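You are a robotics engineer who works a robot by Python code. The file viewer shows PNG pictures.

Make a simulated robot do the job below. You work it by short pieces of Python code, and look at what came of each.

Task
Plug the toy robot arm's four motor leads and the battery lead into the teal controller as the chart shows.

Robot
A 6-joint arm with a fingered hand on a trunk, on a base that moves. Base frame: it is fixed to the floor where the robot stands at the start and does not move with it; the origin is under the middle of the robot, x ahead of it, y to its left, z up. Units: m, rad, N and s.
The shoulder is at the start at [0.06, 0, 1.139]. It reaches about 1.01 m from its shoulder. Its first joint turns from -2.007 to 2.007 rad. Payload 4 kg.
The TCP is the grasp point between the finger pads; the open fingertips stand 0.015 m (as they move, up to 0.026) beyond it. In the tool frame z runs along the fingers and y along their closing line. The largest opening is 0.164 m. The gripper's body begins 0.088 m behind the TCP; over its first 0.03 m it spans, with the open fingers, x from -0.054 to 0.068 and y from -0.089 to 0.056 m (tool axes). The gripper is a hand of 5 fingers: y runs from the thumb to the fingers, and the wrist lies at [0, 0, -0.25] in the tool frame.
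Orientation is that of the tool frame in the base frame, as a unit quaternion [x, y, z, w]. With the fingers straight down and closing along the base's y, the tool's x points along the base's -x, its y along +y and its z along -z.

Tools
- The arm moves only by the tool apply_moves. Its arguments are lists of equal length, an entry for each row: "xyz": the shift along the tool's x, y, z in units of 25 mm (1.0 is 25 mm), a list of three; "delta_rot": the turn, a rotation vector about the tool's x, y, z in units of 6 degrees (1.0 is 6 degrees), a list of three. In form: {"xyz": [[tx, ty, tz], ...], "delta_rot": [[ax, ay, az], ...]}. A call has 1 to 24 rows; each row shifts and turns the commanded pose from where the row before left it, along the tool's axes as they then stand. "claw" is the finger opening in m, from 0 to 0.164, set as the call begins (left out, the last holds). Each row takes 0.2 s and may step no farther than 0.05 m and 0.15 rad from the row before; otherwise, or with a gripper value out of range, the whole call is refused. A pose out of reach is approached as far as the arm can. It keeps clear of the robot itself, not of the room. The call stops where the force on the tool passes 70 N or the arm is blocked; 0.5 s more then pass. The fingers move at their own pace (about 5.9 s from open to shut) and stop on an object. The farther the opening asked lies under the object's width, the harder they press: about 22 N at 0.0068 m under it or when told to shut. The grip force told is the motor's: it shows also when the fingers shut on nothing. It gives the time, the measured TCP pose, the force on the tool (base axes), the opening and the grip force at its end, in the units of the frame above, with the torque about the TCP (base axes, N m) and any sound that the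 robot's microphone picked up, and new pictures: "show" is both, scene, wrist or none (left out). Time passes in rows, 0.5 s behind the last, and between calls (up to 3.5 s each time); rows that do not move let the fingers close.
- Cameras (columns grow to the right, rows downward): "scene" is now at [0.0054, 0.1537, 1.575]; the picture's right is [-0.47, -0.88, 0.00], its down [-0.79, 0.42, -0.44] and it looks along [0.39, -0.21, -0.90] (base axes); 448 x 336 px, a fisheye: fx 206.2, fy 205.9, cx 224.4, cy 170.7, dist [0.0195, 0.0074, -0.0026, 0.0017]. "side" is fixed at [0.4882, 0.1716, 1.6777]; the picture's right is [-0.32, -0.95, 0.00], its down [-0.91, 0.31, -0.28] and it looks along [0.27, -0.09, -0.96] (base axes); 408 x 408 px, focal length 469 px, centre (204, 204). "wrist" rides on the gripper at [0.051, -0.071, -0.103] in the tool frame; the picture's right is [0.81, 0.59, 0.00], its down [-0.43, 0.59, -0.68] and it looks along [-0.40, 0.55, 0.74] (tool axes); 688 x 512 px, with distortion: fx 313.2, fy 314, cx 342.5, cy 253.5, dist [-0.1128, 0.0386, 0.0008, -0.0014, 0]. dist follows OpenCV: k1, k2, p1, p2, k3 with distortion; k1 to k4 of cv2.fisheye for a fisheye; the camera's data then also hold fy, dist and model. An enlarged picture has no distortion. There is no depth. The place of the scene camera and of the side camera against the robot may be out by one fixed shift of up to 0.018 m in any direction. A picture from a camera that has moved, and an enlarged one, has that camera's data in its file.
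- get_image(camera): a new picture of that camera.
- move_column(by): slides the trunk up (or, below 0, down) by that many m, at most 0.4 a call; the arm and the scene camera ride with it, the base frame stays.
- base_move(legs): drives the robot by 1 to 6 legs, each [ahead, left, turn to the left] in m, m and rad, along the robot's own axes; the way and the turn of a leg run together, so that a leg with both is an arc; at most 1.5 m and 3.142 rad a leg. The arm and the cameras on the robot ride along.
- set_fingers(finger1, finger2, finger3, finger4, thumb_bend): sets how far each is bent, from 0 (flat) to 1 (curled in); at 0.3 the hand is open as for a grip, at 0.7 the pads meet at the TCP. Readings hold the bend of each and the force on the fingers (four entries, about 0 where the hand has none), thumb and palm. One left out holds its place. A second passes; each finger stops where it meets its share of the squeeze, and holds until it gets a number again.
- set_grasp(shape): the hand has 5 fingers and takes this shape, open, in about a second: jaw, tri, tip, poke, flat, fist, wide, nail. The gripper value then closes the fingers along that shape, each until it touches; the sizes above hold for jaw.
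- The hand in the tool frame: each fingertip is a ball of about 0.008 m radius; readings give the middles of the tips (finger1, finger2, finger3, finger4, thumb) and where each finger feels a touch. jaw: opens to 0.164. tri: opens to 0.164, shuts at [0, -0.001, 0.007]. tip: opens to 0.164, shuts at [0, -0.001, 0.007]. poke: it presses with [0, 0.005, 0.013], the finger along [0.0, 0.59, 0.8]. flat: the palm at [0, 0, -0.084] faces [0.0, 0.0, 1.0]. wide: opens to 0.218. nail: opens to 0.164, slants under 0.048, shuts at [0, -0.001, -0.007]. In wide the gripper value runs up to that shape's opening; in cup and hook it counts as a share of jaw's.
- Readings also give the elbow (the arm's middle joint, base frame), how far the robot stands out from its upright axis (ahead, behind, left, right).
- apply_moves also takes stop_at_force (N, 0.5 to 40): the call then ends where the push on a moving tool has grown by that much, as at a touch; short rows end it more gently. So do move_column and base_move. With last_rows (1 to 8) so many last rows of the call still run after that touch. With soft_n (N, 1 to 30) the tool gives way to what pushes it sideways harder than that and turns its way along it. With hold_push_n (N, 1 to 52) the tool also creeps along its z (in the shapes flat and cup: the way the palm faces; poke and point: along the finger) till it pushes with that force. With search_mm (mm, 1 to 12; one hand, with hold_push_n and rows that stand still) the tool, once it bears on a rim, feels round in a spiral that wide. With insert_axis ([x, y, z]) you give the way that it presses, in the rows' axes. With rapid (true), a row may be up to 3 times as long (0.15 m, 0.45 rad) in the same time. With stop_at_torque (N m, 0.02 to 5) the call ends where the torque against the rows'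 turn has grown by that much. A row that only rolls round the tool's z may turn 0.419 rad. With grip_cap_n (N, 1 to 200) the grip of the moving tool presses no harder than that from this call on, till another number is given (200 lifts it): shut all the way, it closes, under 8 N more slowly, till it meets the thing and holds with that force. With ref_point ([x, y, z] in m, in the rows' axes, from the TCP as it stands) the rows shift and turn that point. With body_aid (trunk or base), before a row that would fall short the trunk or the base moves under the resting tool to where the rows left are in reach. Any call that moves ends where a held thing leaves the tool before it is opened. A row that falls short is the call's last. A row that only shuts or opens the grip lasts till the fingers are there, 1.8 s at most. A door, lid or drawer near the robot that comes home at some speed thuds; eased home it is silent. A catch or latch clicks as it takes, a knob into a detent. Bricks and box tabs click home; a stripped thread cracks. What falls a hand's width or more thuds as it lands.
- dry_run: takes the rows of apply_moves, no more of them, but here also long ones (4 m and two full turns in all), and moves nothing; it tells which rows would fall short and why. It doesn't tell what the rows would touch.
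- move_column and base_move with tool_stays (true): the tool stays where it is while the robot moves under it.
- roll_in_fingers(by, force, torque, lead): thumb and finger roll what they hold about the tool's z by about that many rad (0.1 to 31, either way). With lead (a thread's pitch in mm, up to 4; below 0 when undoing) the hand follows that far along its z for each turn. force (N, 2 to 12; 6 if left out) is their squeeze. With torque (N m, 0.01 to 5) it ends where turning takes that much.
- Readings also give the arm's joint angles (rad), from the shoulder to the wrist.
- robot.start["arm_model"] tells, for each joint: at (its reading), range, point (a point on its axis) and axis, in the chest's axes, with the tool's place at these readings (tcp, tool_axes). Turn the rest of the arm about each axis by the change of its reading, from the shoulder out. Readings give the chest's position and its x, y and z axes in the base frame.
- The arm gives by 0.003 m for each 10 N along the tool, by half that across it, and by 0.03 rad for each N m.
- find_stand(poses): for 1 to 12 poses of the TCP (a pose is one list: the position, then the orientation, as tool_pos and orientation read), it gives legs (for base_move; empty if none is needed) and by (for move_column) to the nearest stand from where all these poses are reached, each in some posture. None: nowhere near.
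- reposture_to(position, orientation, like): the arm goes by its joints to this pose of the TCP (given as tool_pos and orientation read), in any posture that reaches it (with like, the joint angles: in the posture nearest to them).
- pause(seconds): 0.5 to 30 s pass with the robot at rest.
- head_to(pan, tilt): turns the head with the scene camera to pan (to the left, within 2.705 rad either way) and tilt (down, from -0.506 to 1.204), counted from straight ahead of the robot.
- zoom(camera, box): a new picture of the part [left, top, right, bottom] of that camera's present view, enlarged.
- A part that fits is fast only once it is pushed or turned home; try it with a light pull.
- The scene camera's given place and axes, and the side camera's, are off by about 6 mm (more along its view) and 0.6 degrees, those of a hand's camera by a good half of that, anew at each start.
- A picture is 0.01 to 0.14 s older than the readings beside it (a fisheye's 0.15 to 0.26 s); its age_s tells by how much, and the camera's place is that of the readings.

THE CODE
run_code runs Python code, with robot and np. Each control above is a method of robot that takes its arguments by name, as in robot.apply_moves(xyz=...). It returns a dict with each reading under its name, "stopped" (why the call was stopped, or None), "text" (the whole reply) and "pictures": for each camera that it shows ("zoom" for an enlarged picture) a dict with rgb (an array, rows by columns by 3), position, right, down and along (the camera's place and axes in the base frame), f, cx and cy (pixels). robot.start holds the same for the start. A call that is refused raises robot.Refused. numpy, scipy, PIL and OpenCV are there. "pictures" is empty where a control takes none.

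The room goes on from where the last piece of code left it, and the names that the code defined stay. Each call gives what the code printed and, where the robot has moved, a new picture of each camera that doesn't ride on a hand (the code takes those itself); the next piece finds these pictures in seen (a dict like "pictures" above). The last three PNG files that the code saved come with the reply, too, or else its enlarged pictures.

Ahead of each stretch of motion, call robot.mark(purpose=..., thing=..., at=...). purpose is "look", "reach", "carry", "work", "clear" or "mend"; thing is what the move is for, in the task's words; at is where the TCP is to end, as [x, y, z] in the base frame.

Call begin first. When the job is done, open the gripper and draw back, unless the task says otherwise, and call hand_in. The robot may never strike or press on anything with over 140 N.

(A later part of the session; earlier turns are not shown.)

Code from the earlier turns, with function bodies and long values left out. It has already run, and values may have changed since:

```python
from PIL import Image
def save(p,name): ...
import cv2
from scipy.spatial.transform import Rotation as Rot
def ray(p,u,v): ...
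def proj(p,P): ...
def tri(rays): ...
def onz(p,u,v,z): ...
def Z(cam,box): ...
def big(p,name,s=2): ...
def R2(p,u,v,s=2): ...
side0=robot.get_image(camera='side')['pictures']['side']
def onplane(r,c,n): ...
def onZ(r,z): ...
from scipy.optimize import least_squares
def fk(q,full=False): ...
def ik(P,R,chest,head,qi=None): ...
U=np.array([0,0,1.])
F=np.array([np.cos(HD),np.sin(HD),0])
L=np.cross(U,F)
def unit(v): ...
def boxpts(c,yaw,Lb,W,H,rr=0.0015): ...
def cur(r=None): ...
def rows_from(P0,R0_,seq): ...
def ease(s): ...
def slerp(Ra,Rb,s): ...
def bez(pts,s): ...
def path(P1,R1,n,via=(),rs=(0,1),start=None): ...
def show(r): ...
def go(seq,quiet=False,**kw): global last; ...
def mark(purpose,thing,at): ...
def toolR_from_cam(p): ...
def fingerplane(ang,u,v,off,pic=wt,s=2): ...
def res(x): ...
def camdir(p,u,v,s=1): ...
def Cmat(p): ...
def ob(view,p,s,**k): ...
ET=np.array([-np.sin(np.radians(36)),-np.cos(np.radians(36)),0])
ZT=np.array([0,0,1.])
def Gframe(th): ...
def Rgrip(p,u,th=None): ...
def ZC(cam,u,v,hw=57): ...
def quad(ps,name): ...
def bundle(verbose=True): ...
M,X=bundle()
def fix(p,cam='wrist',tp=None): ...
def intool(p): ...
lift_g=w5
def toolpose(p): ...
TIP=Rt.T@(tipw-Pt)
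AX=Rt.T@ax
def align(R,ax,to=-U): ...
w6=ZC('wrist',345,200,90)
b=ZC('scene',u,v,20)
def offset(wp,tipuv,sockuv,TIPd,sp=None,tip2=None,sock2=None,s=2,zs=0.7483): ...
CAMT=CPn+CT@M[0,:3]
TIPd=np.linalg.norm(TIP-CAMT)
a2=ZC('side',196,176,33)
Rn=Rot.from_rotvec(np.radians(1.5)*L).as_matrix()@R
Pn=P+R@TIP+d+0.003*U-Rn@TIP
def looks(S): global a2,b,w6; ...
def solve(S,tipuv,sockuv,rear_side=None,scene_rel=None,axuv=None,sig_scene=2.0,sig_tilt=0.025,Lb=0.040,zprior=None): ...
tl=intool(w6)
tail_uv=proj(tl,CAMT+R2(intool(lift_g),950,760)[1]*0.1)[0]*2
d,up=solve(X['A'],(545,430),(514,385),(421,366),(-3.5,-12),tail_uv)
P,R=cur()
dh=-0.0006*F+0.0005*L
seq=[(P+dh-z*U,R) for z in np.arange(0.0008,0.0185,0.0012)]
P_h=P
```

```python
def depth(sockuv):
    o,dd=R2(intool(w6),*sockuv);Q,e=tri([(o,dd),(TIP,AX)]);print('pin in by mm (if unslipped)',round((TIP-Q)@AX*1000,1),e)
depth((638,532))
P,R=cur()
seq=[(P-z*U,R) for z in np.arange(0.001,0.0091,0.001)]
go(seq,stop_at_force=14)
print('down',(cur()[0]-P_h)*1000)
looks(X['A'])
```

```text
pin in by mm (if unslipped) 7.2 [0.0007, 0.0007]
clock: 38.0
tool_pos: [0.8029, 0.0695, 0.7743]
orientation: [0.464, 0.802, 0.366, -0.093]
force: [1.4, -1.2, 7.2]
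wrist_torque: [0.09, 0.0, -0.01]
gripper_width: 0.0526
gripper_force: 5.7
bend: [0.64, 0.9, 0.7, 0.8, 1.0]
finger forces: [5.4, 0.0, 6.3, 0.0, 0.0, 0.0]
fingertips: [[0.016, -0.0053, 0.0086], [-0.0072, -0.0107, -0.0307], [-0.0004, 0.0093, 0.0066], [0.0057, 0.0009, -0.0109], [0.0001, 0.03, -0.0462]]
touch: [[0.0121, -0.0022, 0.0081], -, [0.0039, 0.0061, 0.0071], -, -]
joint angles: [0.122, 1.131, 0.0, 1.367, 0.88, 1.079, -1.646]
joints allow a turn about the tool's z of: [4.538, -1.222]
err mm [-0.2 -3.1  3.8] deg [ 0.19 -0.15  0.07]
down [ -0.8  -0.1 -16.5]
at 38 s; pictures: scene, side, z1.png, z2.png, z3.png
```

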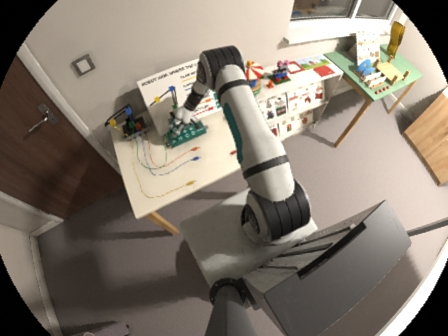

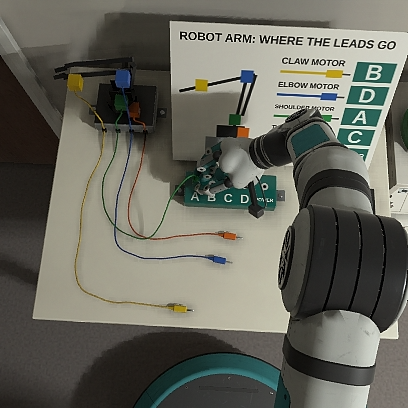

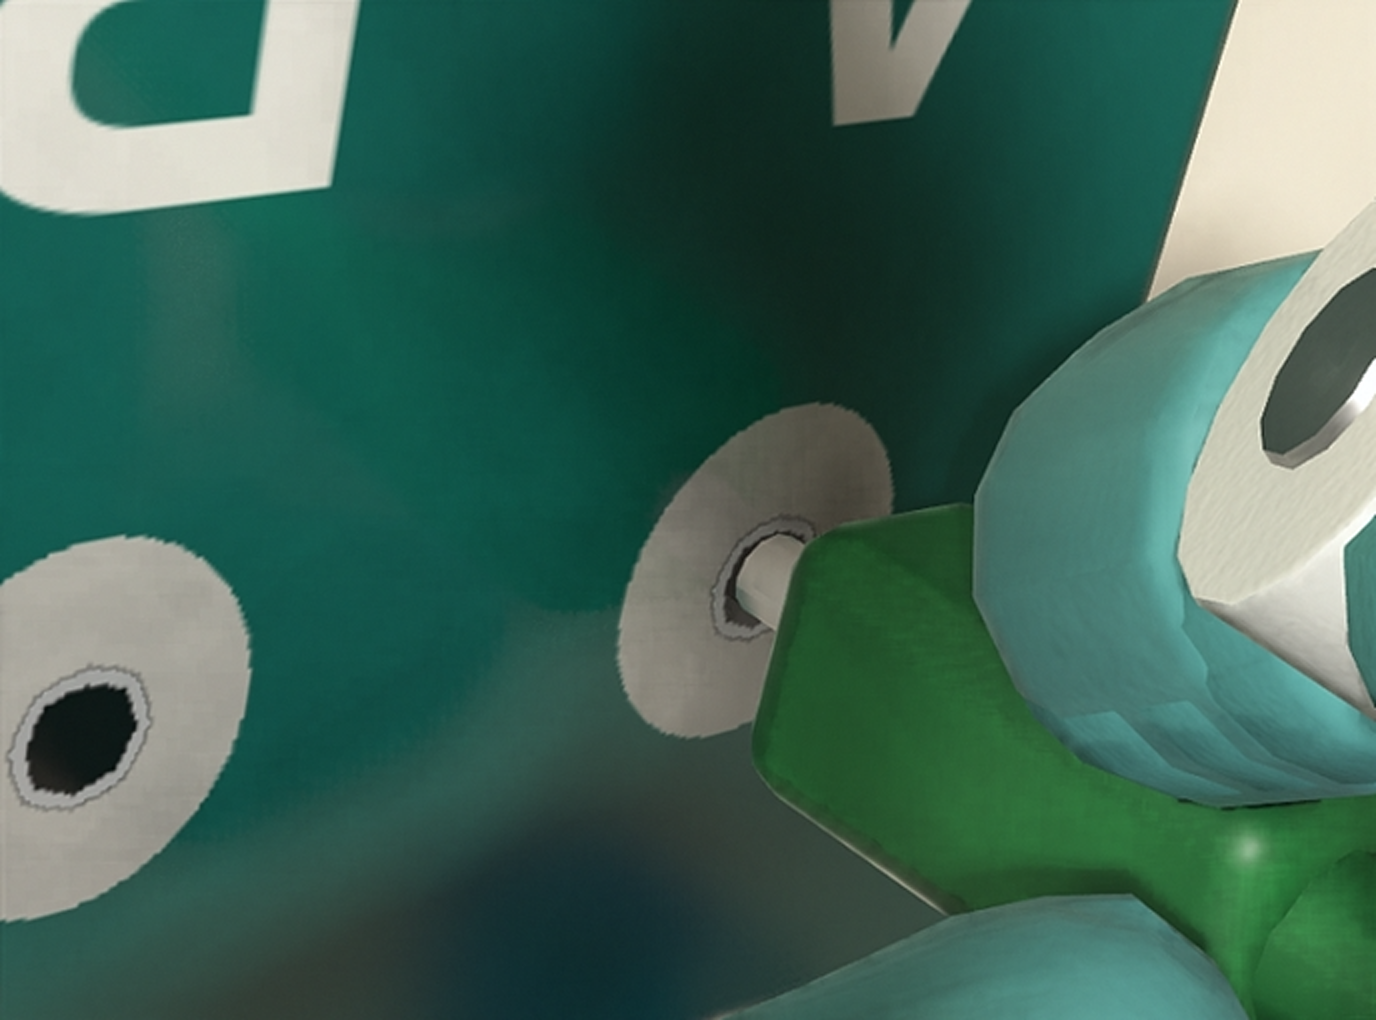

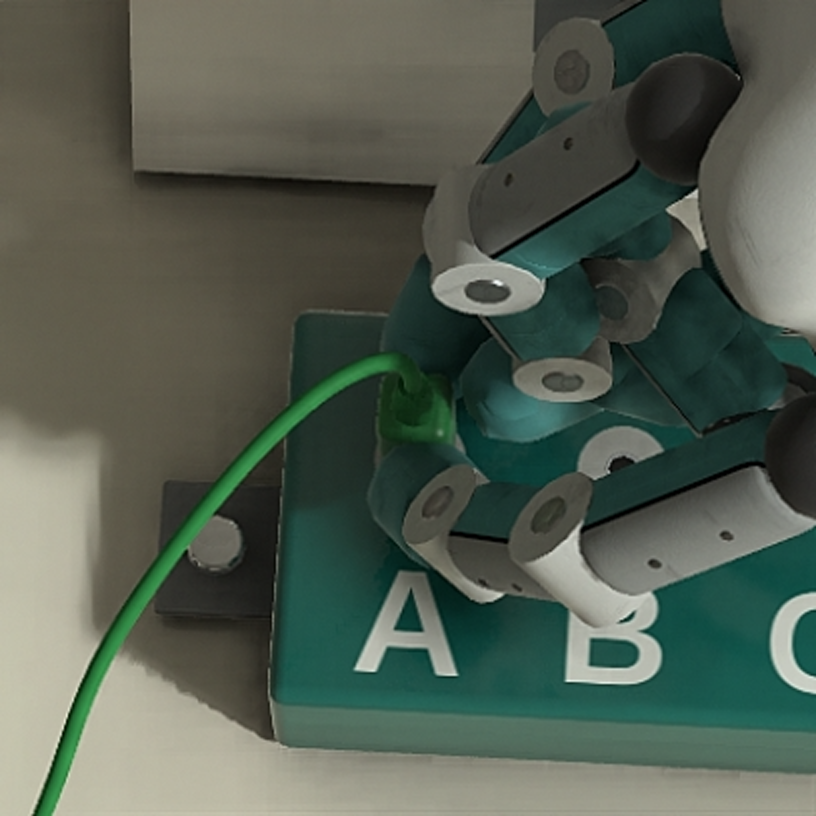

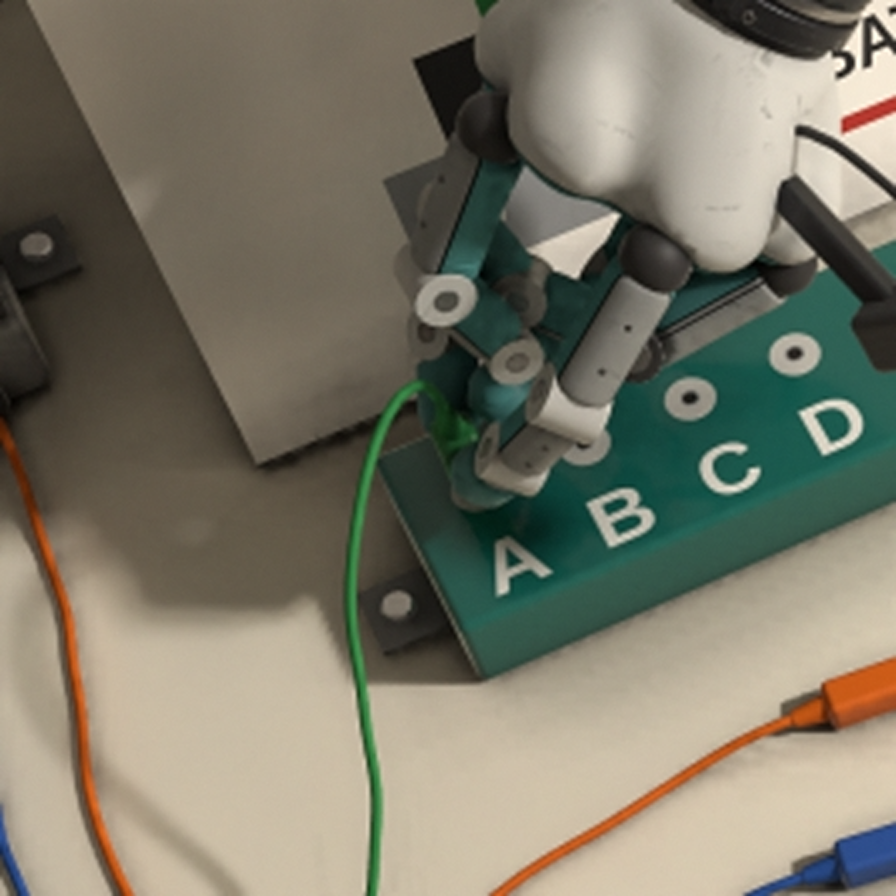

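```python
last=robot.set_fingers(finger1=0.74,finger3=0.74);show(last)
P,R=cur()
seq=[(P-z*U+z*0.15*L,R) for z in np.arange(0.001,0.0051,0.001)]
go(seq)
print('down',(cur()[0]-P_h)*1000)
looks(X['A'])
```

```text
clock: 39.0
tool_pos: [0.8023, 0.07, 0.7712]
orientation: [0.465, 0.802, 0.364, -0.091]
force: [0.4, -0.4, 1.3]
mean force: [0.46, -0.38, 3.74]
wrist_torque: [-0.04, -0.01, 0.0]
gripper_width: 0.0514
gripper_force: 7.2
bend: [0.65, 0.9, 0.72, 0.8, 1.0]
finger forces: [6.3, 0.0, 9.2, 0.1, 0.0, 0.0]
fingertips: [[0.0159, -0.0044, 0.0086], [-0.0072, -0.0107, -0.0307], [-0.0073, -0.0007, 0.0033], [0.0057, 0.0009, -0.0109], [0.0001, 0.03, -0.0462]]
touch: [[0.0118, -0.0017, 0.0081], -, [-0.0027, 0.0001, 0.0106], -, -]
joint angles: [0.122, 1.131, 0.0, 1.37, 0.881, 1.072, -1.649]
clock: 40.4
tool_pos: [0.8036, 0.0709, 0.7671]
orientation: [0.465, 0.802, 0.364, -0.091]
force: [0.5, -3.7, 3.9]
wrist_torque: [-0.01, -0.01, -0.04]
gripper_width: 0.0527
gripper_force: 8.1
bend: [0.64, 0.9, 0.72, 0.8, 1.0]
finger forces: [7.1, 0.0, 9.6, 0.0, 0.1, 0.1]
fingertips: [[0.0174, -0.0052, 0.0094], [-0.0072, -0.0107, -0.0307], [-0.0038, 0.0031, 0.0027], [0.0057, 0.0009, -0.0109], [-0.0002, 0.0297, -0.0465]]
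touch: [[0.013, -0.0014, 0.0081], -, [0.0019, 0.0035, 0.0106], -, -]
joint angles: [0.122, 1.141, 0.0, 1.361, 0.883, 1.072, -1.651]
joints allow a turn about the tool's z of: [4.538, -1.222]
err mm [1.  0.2 0.9] deg [0. 0. 0.]
down [ -0.1   1.3 -23.7]
at 40 s; pictures: scene, side, z1.png, z2.png, z3.png
```

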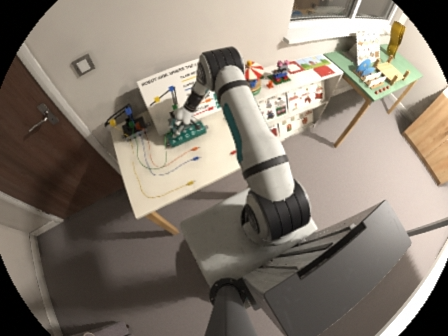

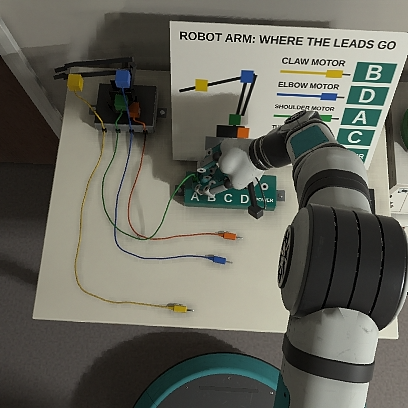

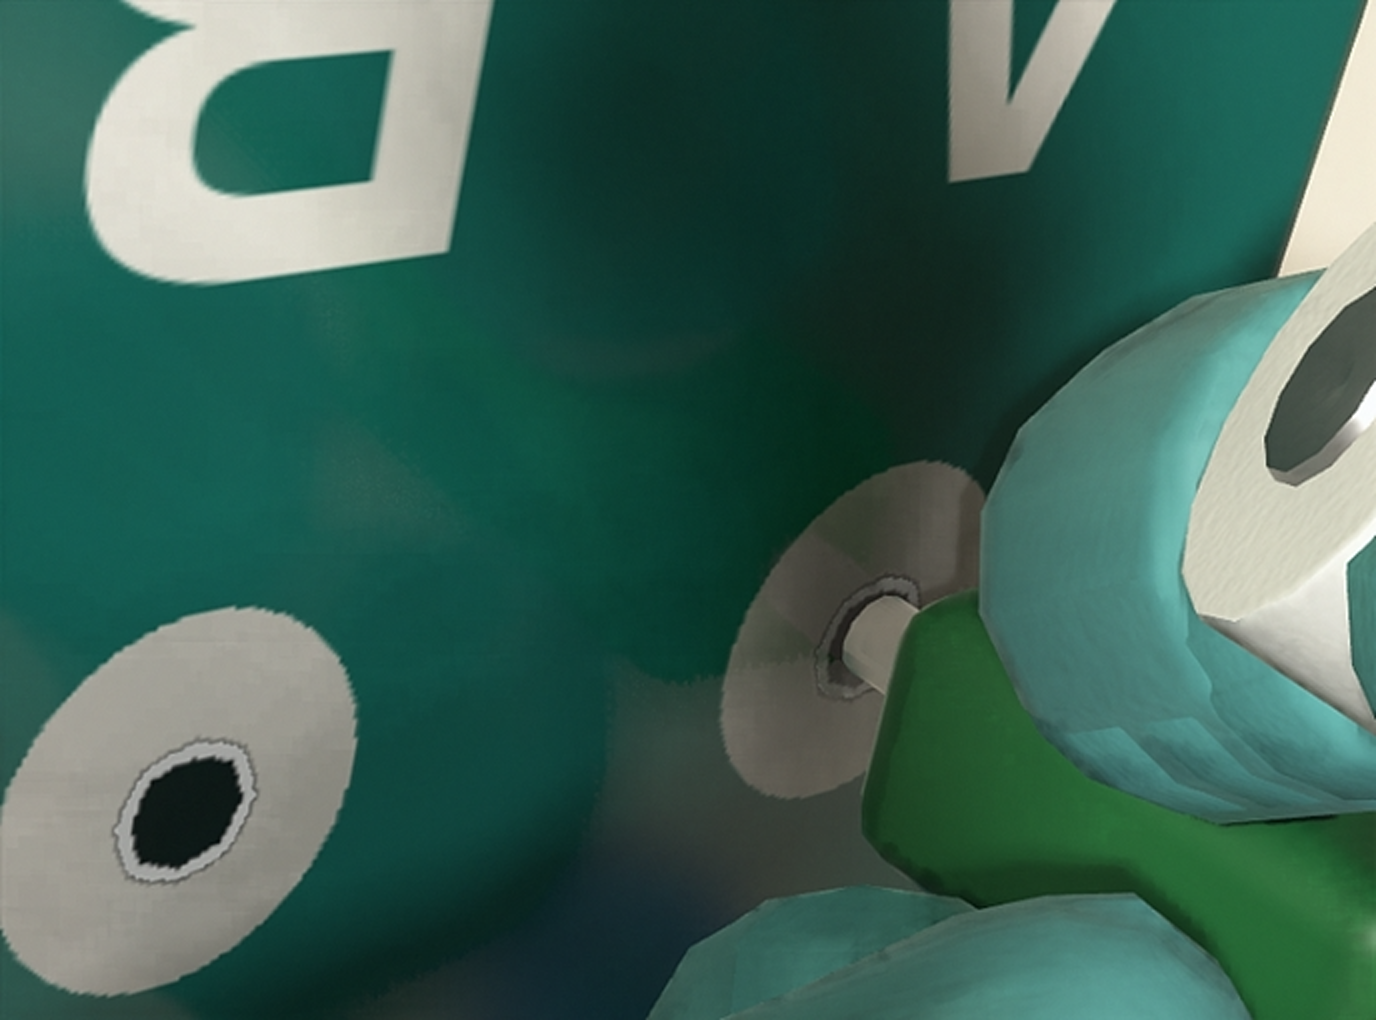

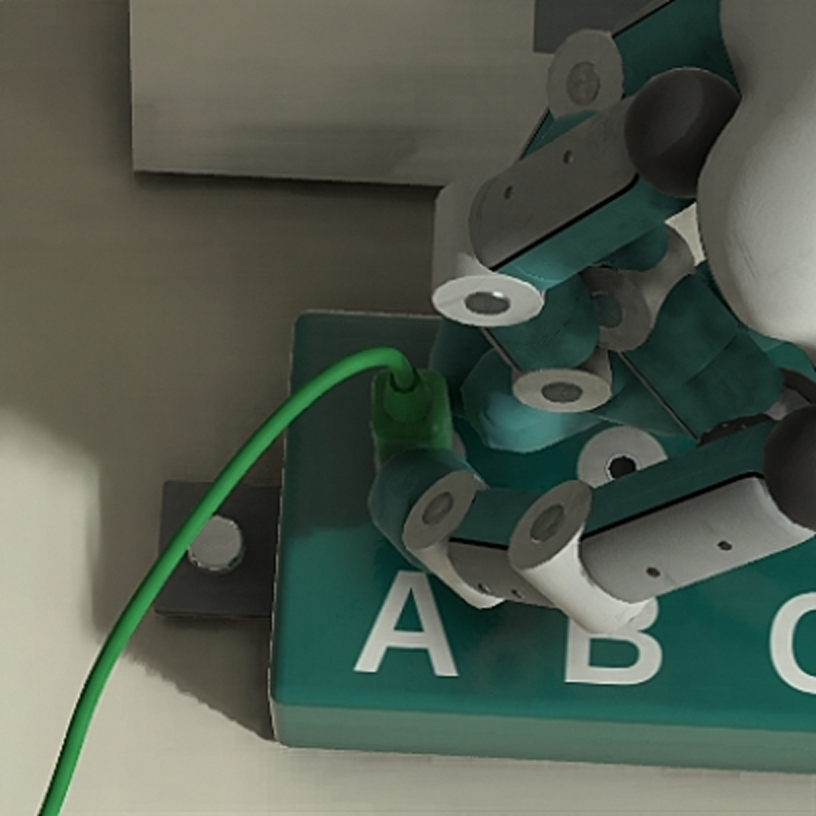

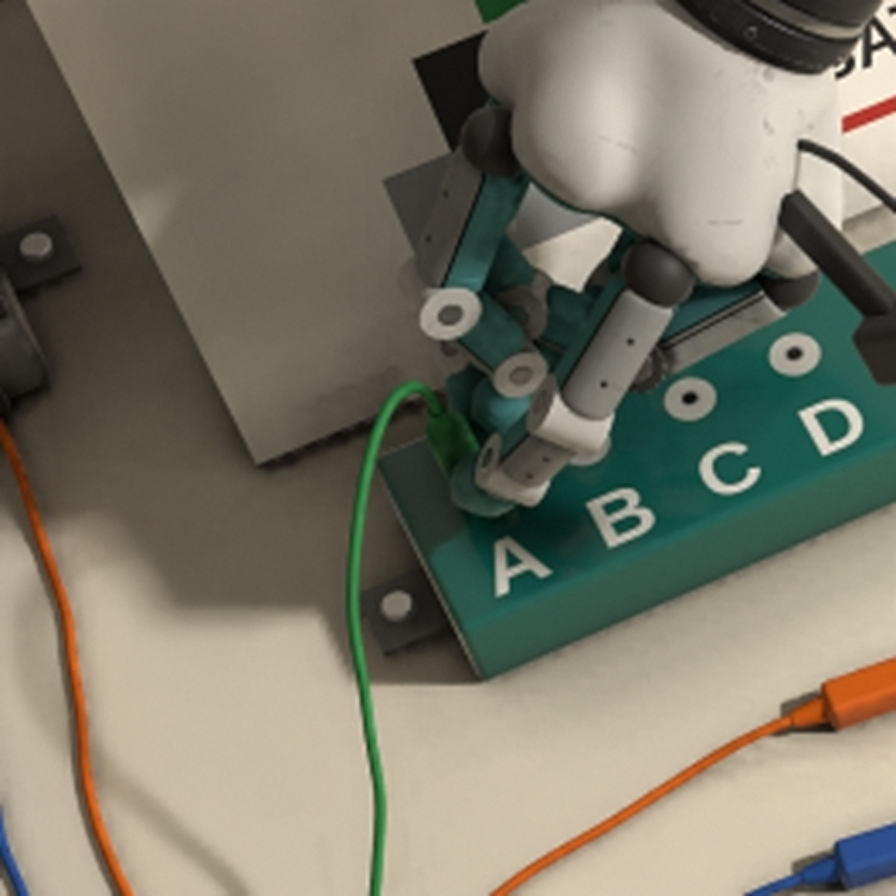

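```python
P,R=cur()
mark('mend','green shoulder motor lead in socket A',P+0.02*U)
last=robot.set_fingers(finger1=0.65,finger3=0.655);show(last)
looks(X['A']);w7=ZC('wrist',365,215,90);big(w7,'z1.png',2)
```

```text
clock: 41.6
tool_pos: [0.8024, 0.0718, 0.7653]
orientation: [0.465, 0.802, 0.364, -0.092]
force: [0.0, -0.2, 0.4]
mean force: [-0.06, -1.05, 0.71]
wrist_torque: [-0.02, 0.01, 0.0]
gripper_width: 0.0515
gripper_force: 0.1
bend: [0.65, 0.9, 0.65, 0.8, 1.0]
finger forces: [0.1, 0.1, 0.0, 0.0, 0.0, 0.0]
fingertips: [[0.0188, -0.0063, 0.0073], [-0.0072, -0.0107, -0.0307], [-0.012, 0.0155, 0.007], [0.0057, 0.0009, -0.0109], [0.0, 0.0309, -0.0461]]
joint angles: [0.12, 1.143, 0.0, 1.363, 0.883, 1.07, -1.651]
at 42 s; pictures: scene, side, z2.png, z3.png, z1.png
```

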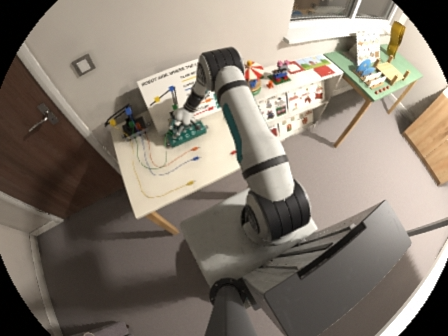

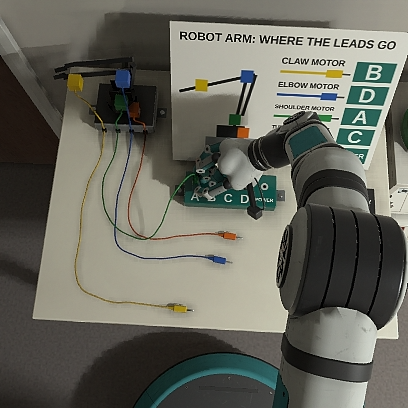

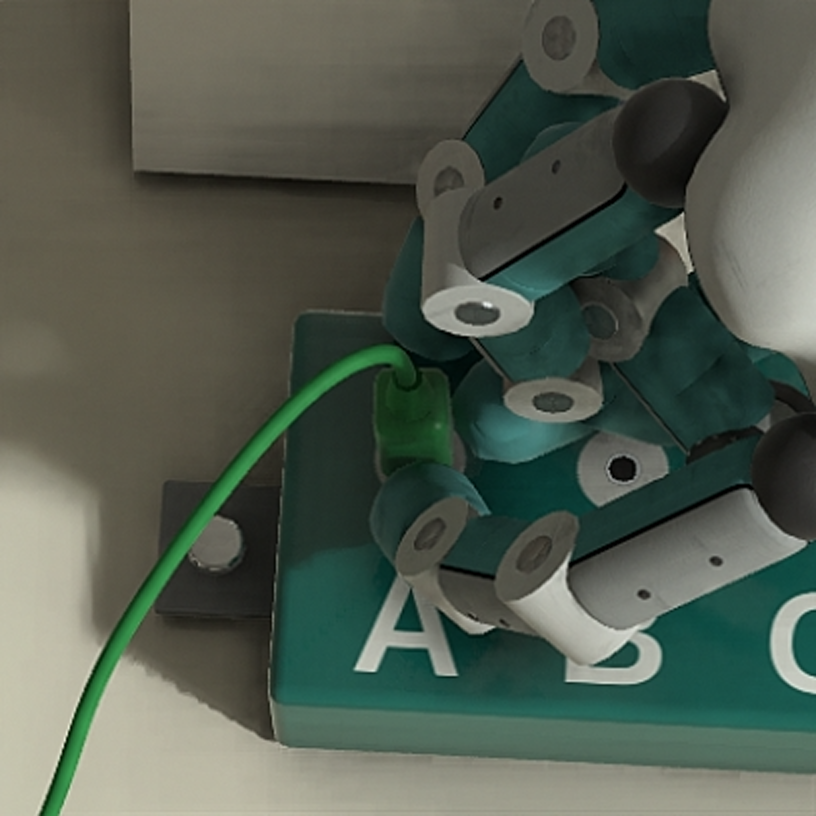

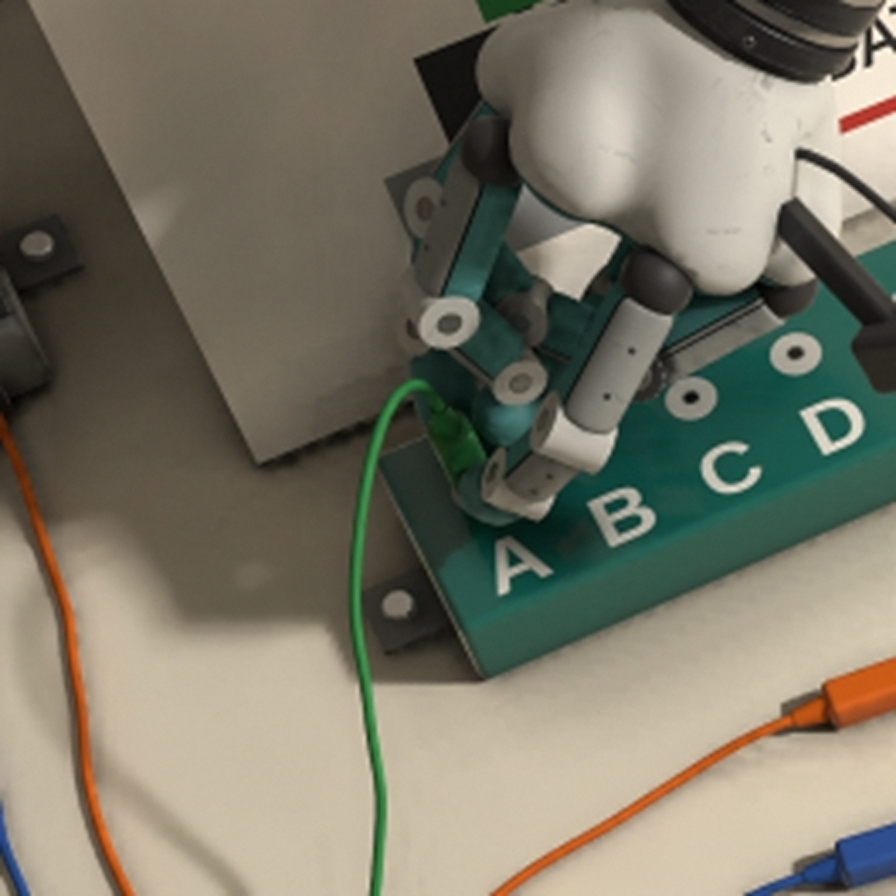

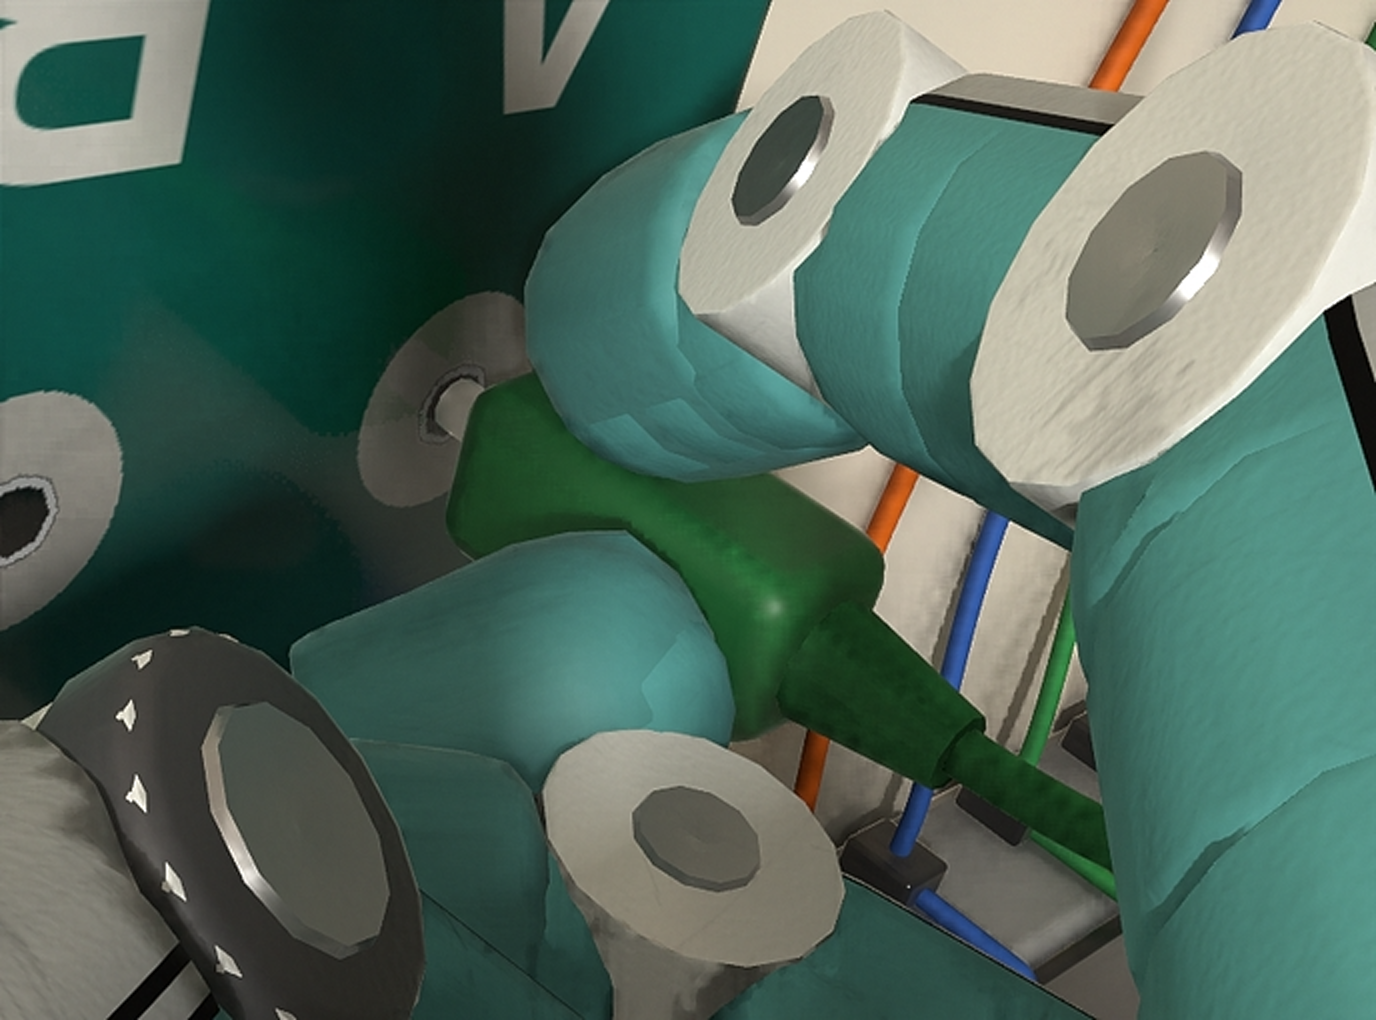

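```python
wf=fix(w7);af=fix(a2,'side');Pt,Rt=toolpose(w7);B=np.array([F,L,U])
Sw,e=tri([R2(wf,451,405),R2(af,420.3,456.5)]);print('S',Sw,e)
Tw,e=tri([R2(wf,958,752),R2(af,405,382)]);print('tail',Tw,e,B@(Tw-Sw))
o,dd=R2(wf,958,752);Tw=o+dd*((Tw-o)@dd)
PC=-0.0036*ET+0.0075*ZT
mv=Tw-0.0015*U-(Pt+Rt@PC);print('move f,l,u',B@mv*1000)
print(proj(af,Pt+np.array(last['fingertips'])@Rt.T)*2)
```

```text
S [0.8042 0.0834 0.7499] [0.0003, 0.0003]
tail [0.8041 0.0855 0.7899] [0.0003, 0.0003] [-0.0009  0.0019  0.04  ]
move f,l,u [-3.9307  5.0215 26.1486]
[[424.1281 514.1571]
 [673.7324 385.5203]
 [438.5941 308.946 ]
 [513.6985 405.2588]
 [580.9994 172.1325]]
at 42 s; pictures: none, as the robot has not moved
```

```python
P,R=cur()
go(path(P-0.0034*F+0.004*L+0.026*U,R,5,via=[P+0.02*U]),quiet=True)
last=robot.set_fingers(finger1=0.70,finger3=0.70);show(last)
looks(X['A']);w7=ZC('wrist',335,195,90);big(w7,'z1.png',2)
```

```text
err mm [0.9 0.4 1.1] deg [0. 0. 0.]
clock: 44.4
tool_pos: [0.8016, 0.0767, 0.7928]
orientation: [0.465, 0.801, 0.365, -0.092]
force: [-0.5, -0.7, 2.2]
mean force: [0.01, -0.32, 0.56]
wrist_torque: [0.01, -0.01, -0.05]
gripper_width: 0.0494
gripper_force: 4.5
bend: [0.68, 0.9, 0.69, 0.8, 1.0]
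finger forces: [4.5, 0.0, 3.7, 0.0, 0.0, 0.0]
fingertips: [[0.0098, -0.0036, 0.0074], [-0.0072, -0.0107, -0.0307], [-0.0057, 0.0075, 0.007], [0.0057, 0.0009, -0.0109], [-0.0001, 0.0313, -0.0462]]
touch: [[0.0085, -0.0004, 0.0048], -, [-0.0007, 0.0031, 0.0092], -, -]
joint angles: [0.115, 1.077, 0.0, 1.414, 0.881, 1.075, -1.637]
at 44 s; pictures: scene, side, z2.png, z3.png, z1.png
```

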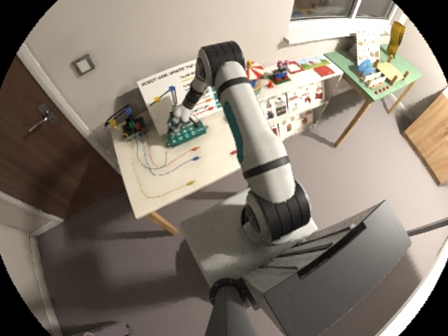

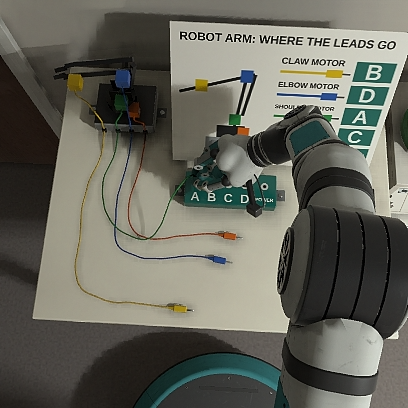

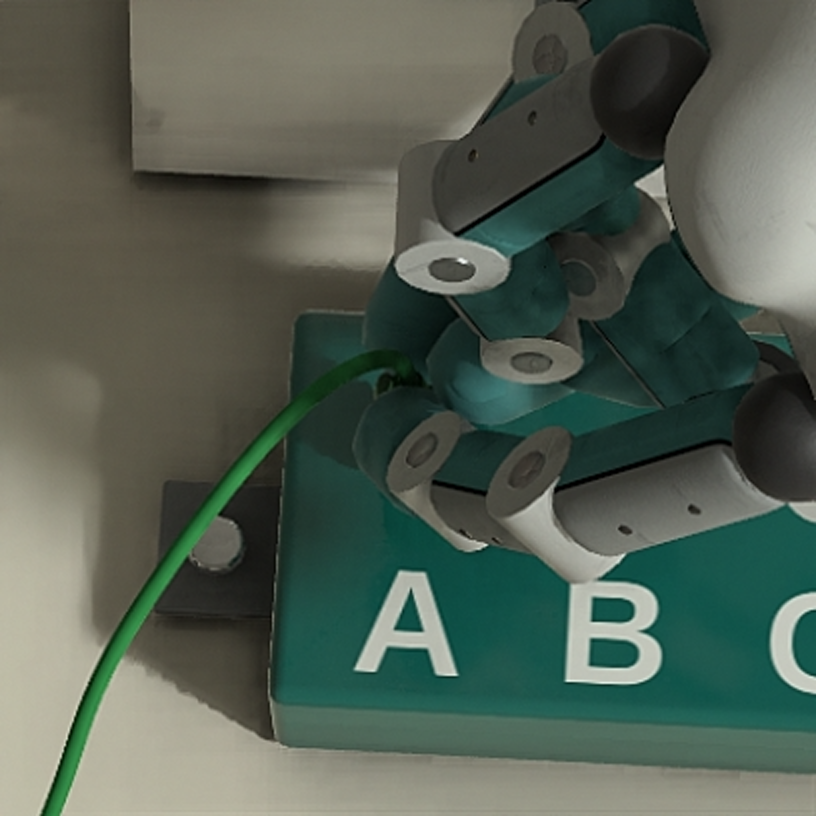

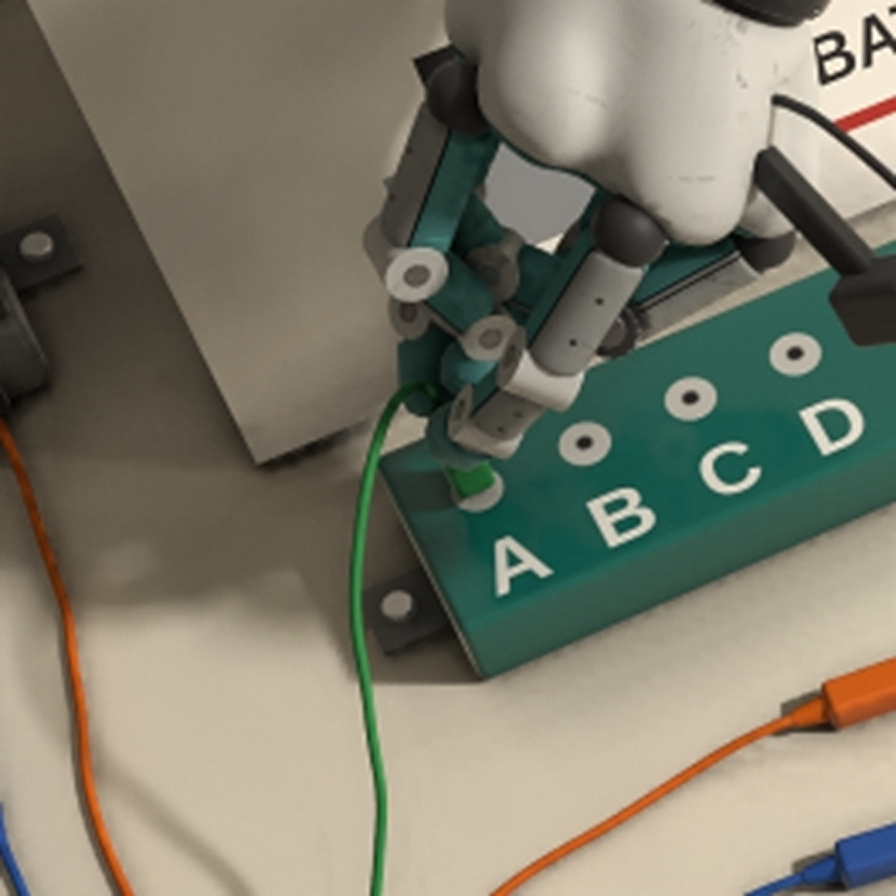

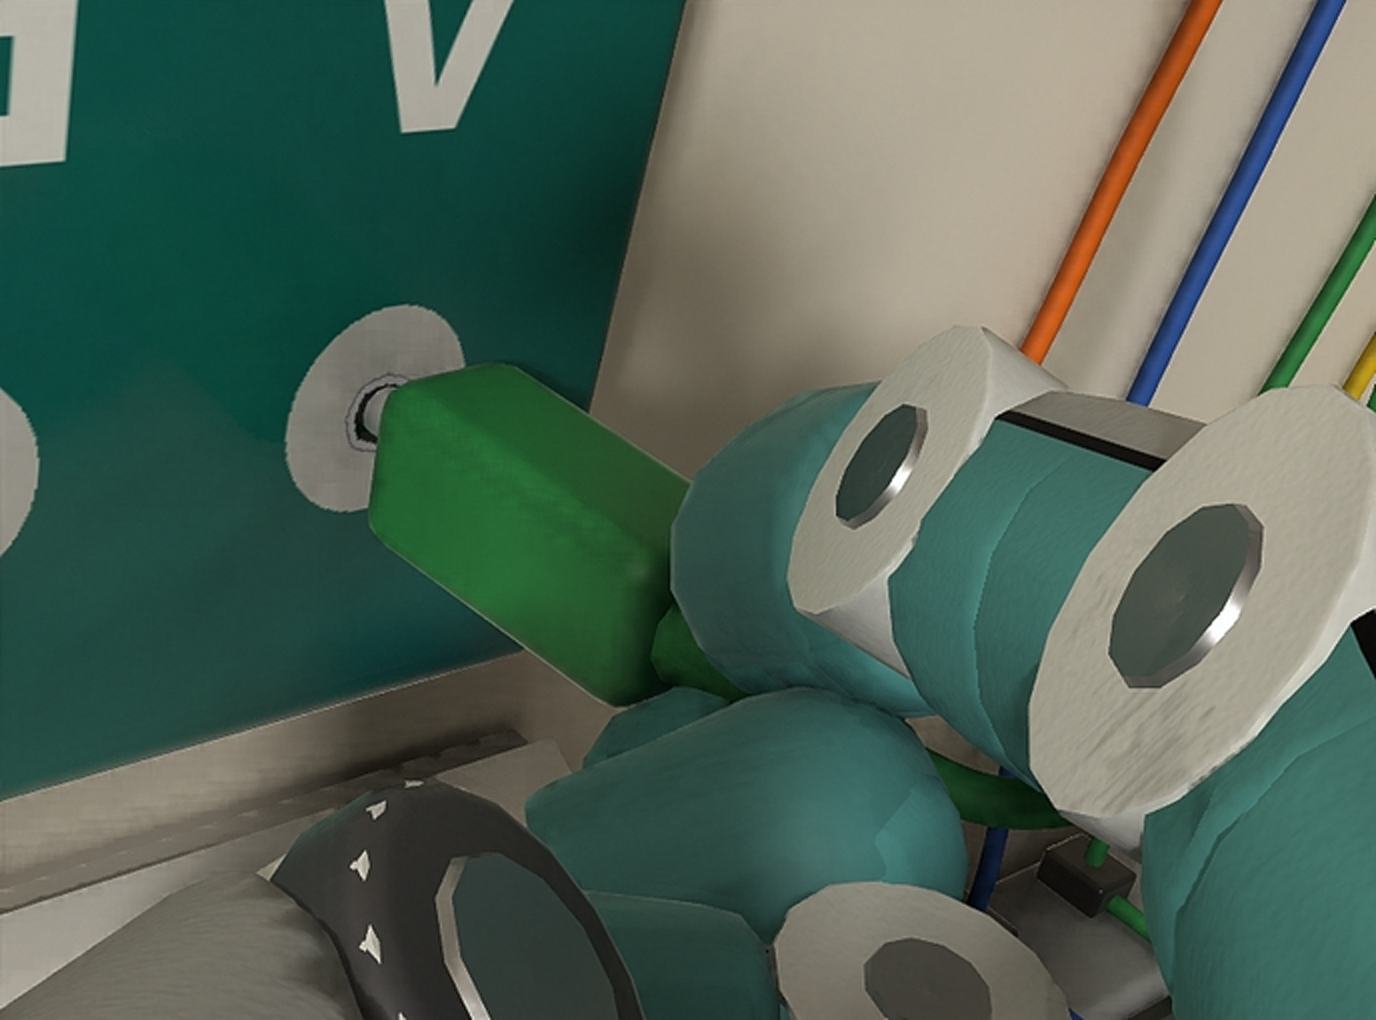

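```python
P,R=cur();P_h=P
mark('work','green shoulder motor lead into socket A',P-0.008*U)
seq=[(P-z*U-min(z*0.4,0.001)*L,R) for z in np.arange(0.0015,0.0136,0.0015)]
go(seq,stop_at_force=22)
print('down',(cur()[0]-P_h)*1000)
looks(X['A']);w7=ZC('wrist',335,195,90);big(w7,'z1.png',2)
```

```text
clock: 45.6
tool_pos: [0.8002, 0.0755, 0.7904]
orientation: [0.464, 0.802, 0.365, -0.093]
force: [0.9, 0.5, 2.8]
wrist_torque: [-0.02, 0.01, -0.02]
gripper_width: 0.0505
gripper_force: 4.6
bend: [0.69, 0.9, 0.7, 0.8, 1.0]
finger forces: [5.3, 0.1, 4.4, 0.0, 0.1, 0.0]
fingertips: [[0.0091, -0.0037, 0.0067], [-0.0072, -0.0107, -0.0307], [-0.006, 0.0063, 0.0071], [0.0057, 0.0009, -0.0109], [-0.0001, 0.0309, -0.0471]]
touch: [[0.0075, -0.0015, 0.004], -, [-0.0027, 0.0023, 0.0093], -, -]
joint angles: [0.117, 1.08, 0.0, 1.412, 0.881, 1.077, -1.639]
joints allow a turn about the tool's z of: [4.538, -1.222]
stopped in row 3: the held thing left the tool; the commanded pose is now the measured one
err mm [-1.  -0.3 11.1] deg [0.02 0.04 0.19]
down [-1.4 -1.2 -2.4]
at 46 s; pictures: scene, side, z2.png, z3.png, z1.png
```

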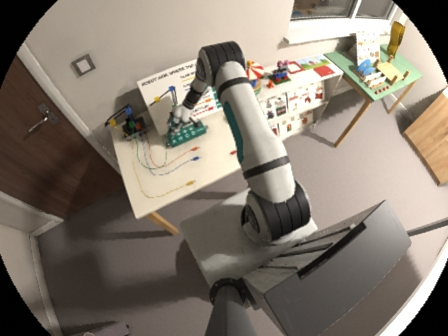

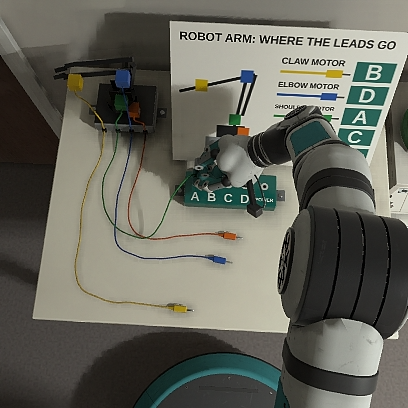

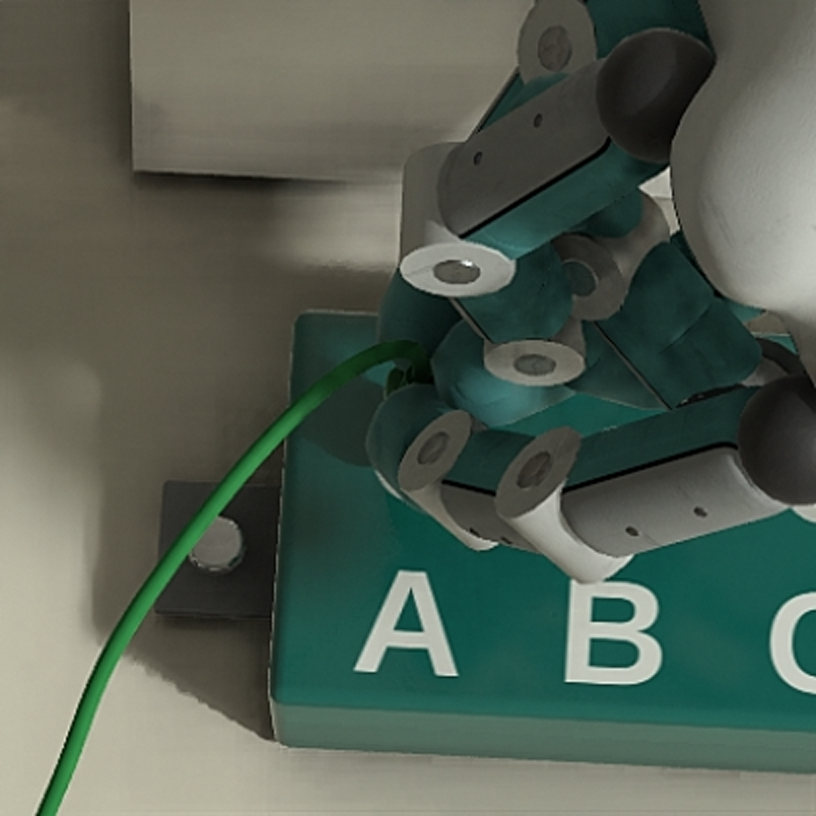

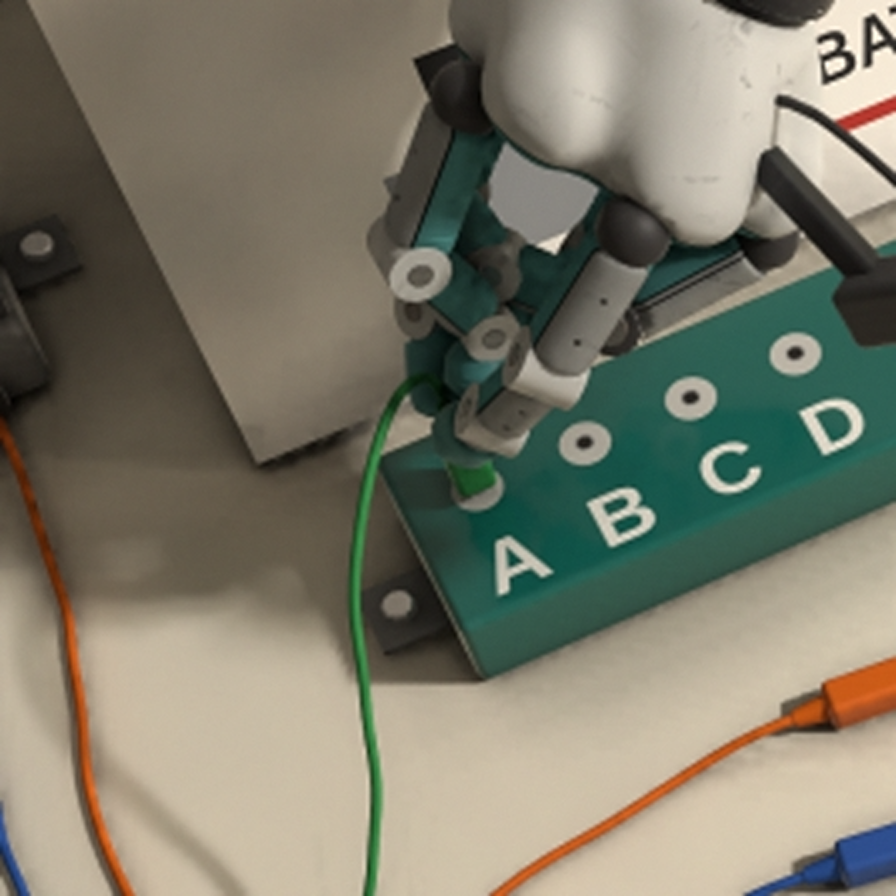

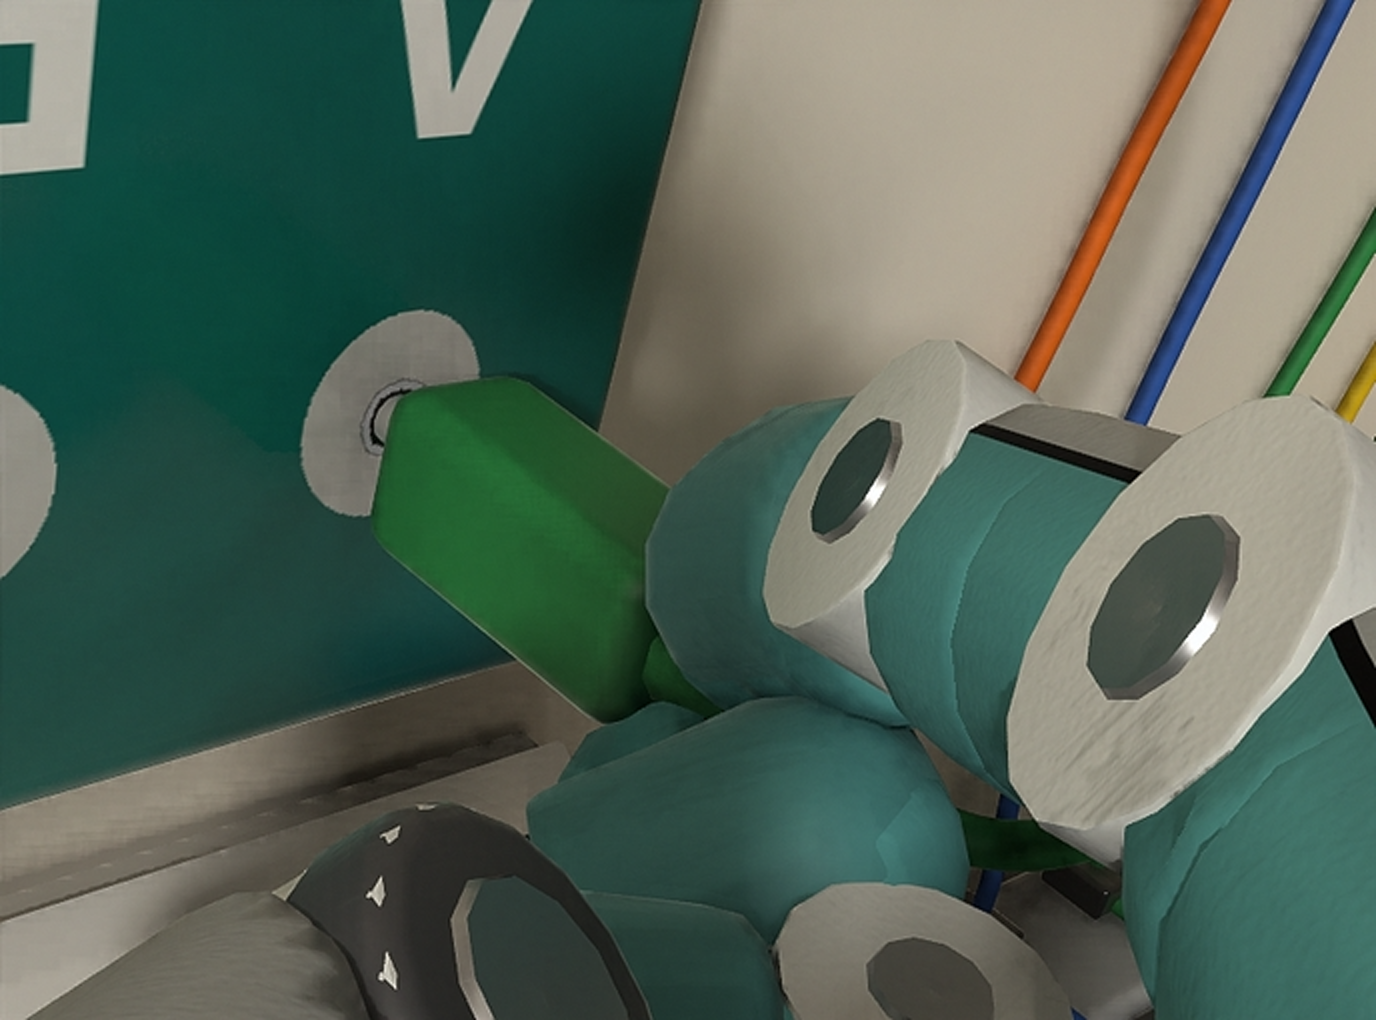

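```python
P,R=cur()
seq=[(P-z*U-min(z*0.2,0.0005)*F,R) for z in np.arange(0.0015,0.0121,0.0015)]
go(seq,stop_at_force=20)
print('down',(cur()[0]-P_h)*1000)
looks(X['A']);w7=ZC('wrist',335,195,90);big(w7,'z1.png',2)
```

```text
clock: 47.7
tool_pos: [0.8015, 0.0757, 0.7845]
orientation: [0.464, 0.801, 0.367, -0.091]
force: [0.3, 0.0, 13.3]
wrist_torque: [0.09, -0.05, 0.03]
gripper_width: 0.0499
gripper_force: 10.3
bend: [0.69, 0.9, 0.7, 0.81, 1.0]
finger forces: [8.9, 0.0, 11.4, 0.0, 0.0, 0.1]
fingertips: [[0.0075, -0.0053, 0.0071], [-0.0072, -0.0107, -0.0307], [-0.0051, 0.0063, 0.0069], [0.0057, 0.0009, -0.0109], [-0.0003, 0.0304, -0.0477]]
touch: [[0.0057, -0.0025, 0.0075], -, [-0.0038, 0.0015, 0.0098], -, -]
joint angles: [0.117, 1.1, 0.0, 1.396, 0.887, 1.075, -1.648]
joints allow a turn about the tool's z of: [4.538, -1.222]
heard: snap
err mm [1.8 0.  6.1] deg [ 0.12 -0.28 -0.16]
down [-0.1 -1.  -8.3]
at 48 s; pictures: scene, side, z2.png, z3.png, z1.png
```

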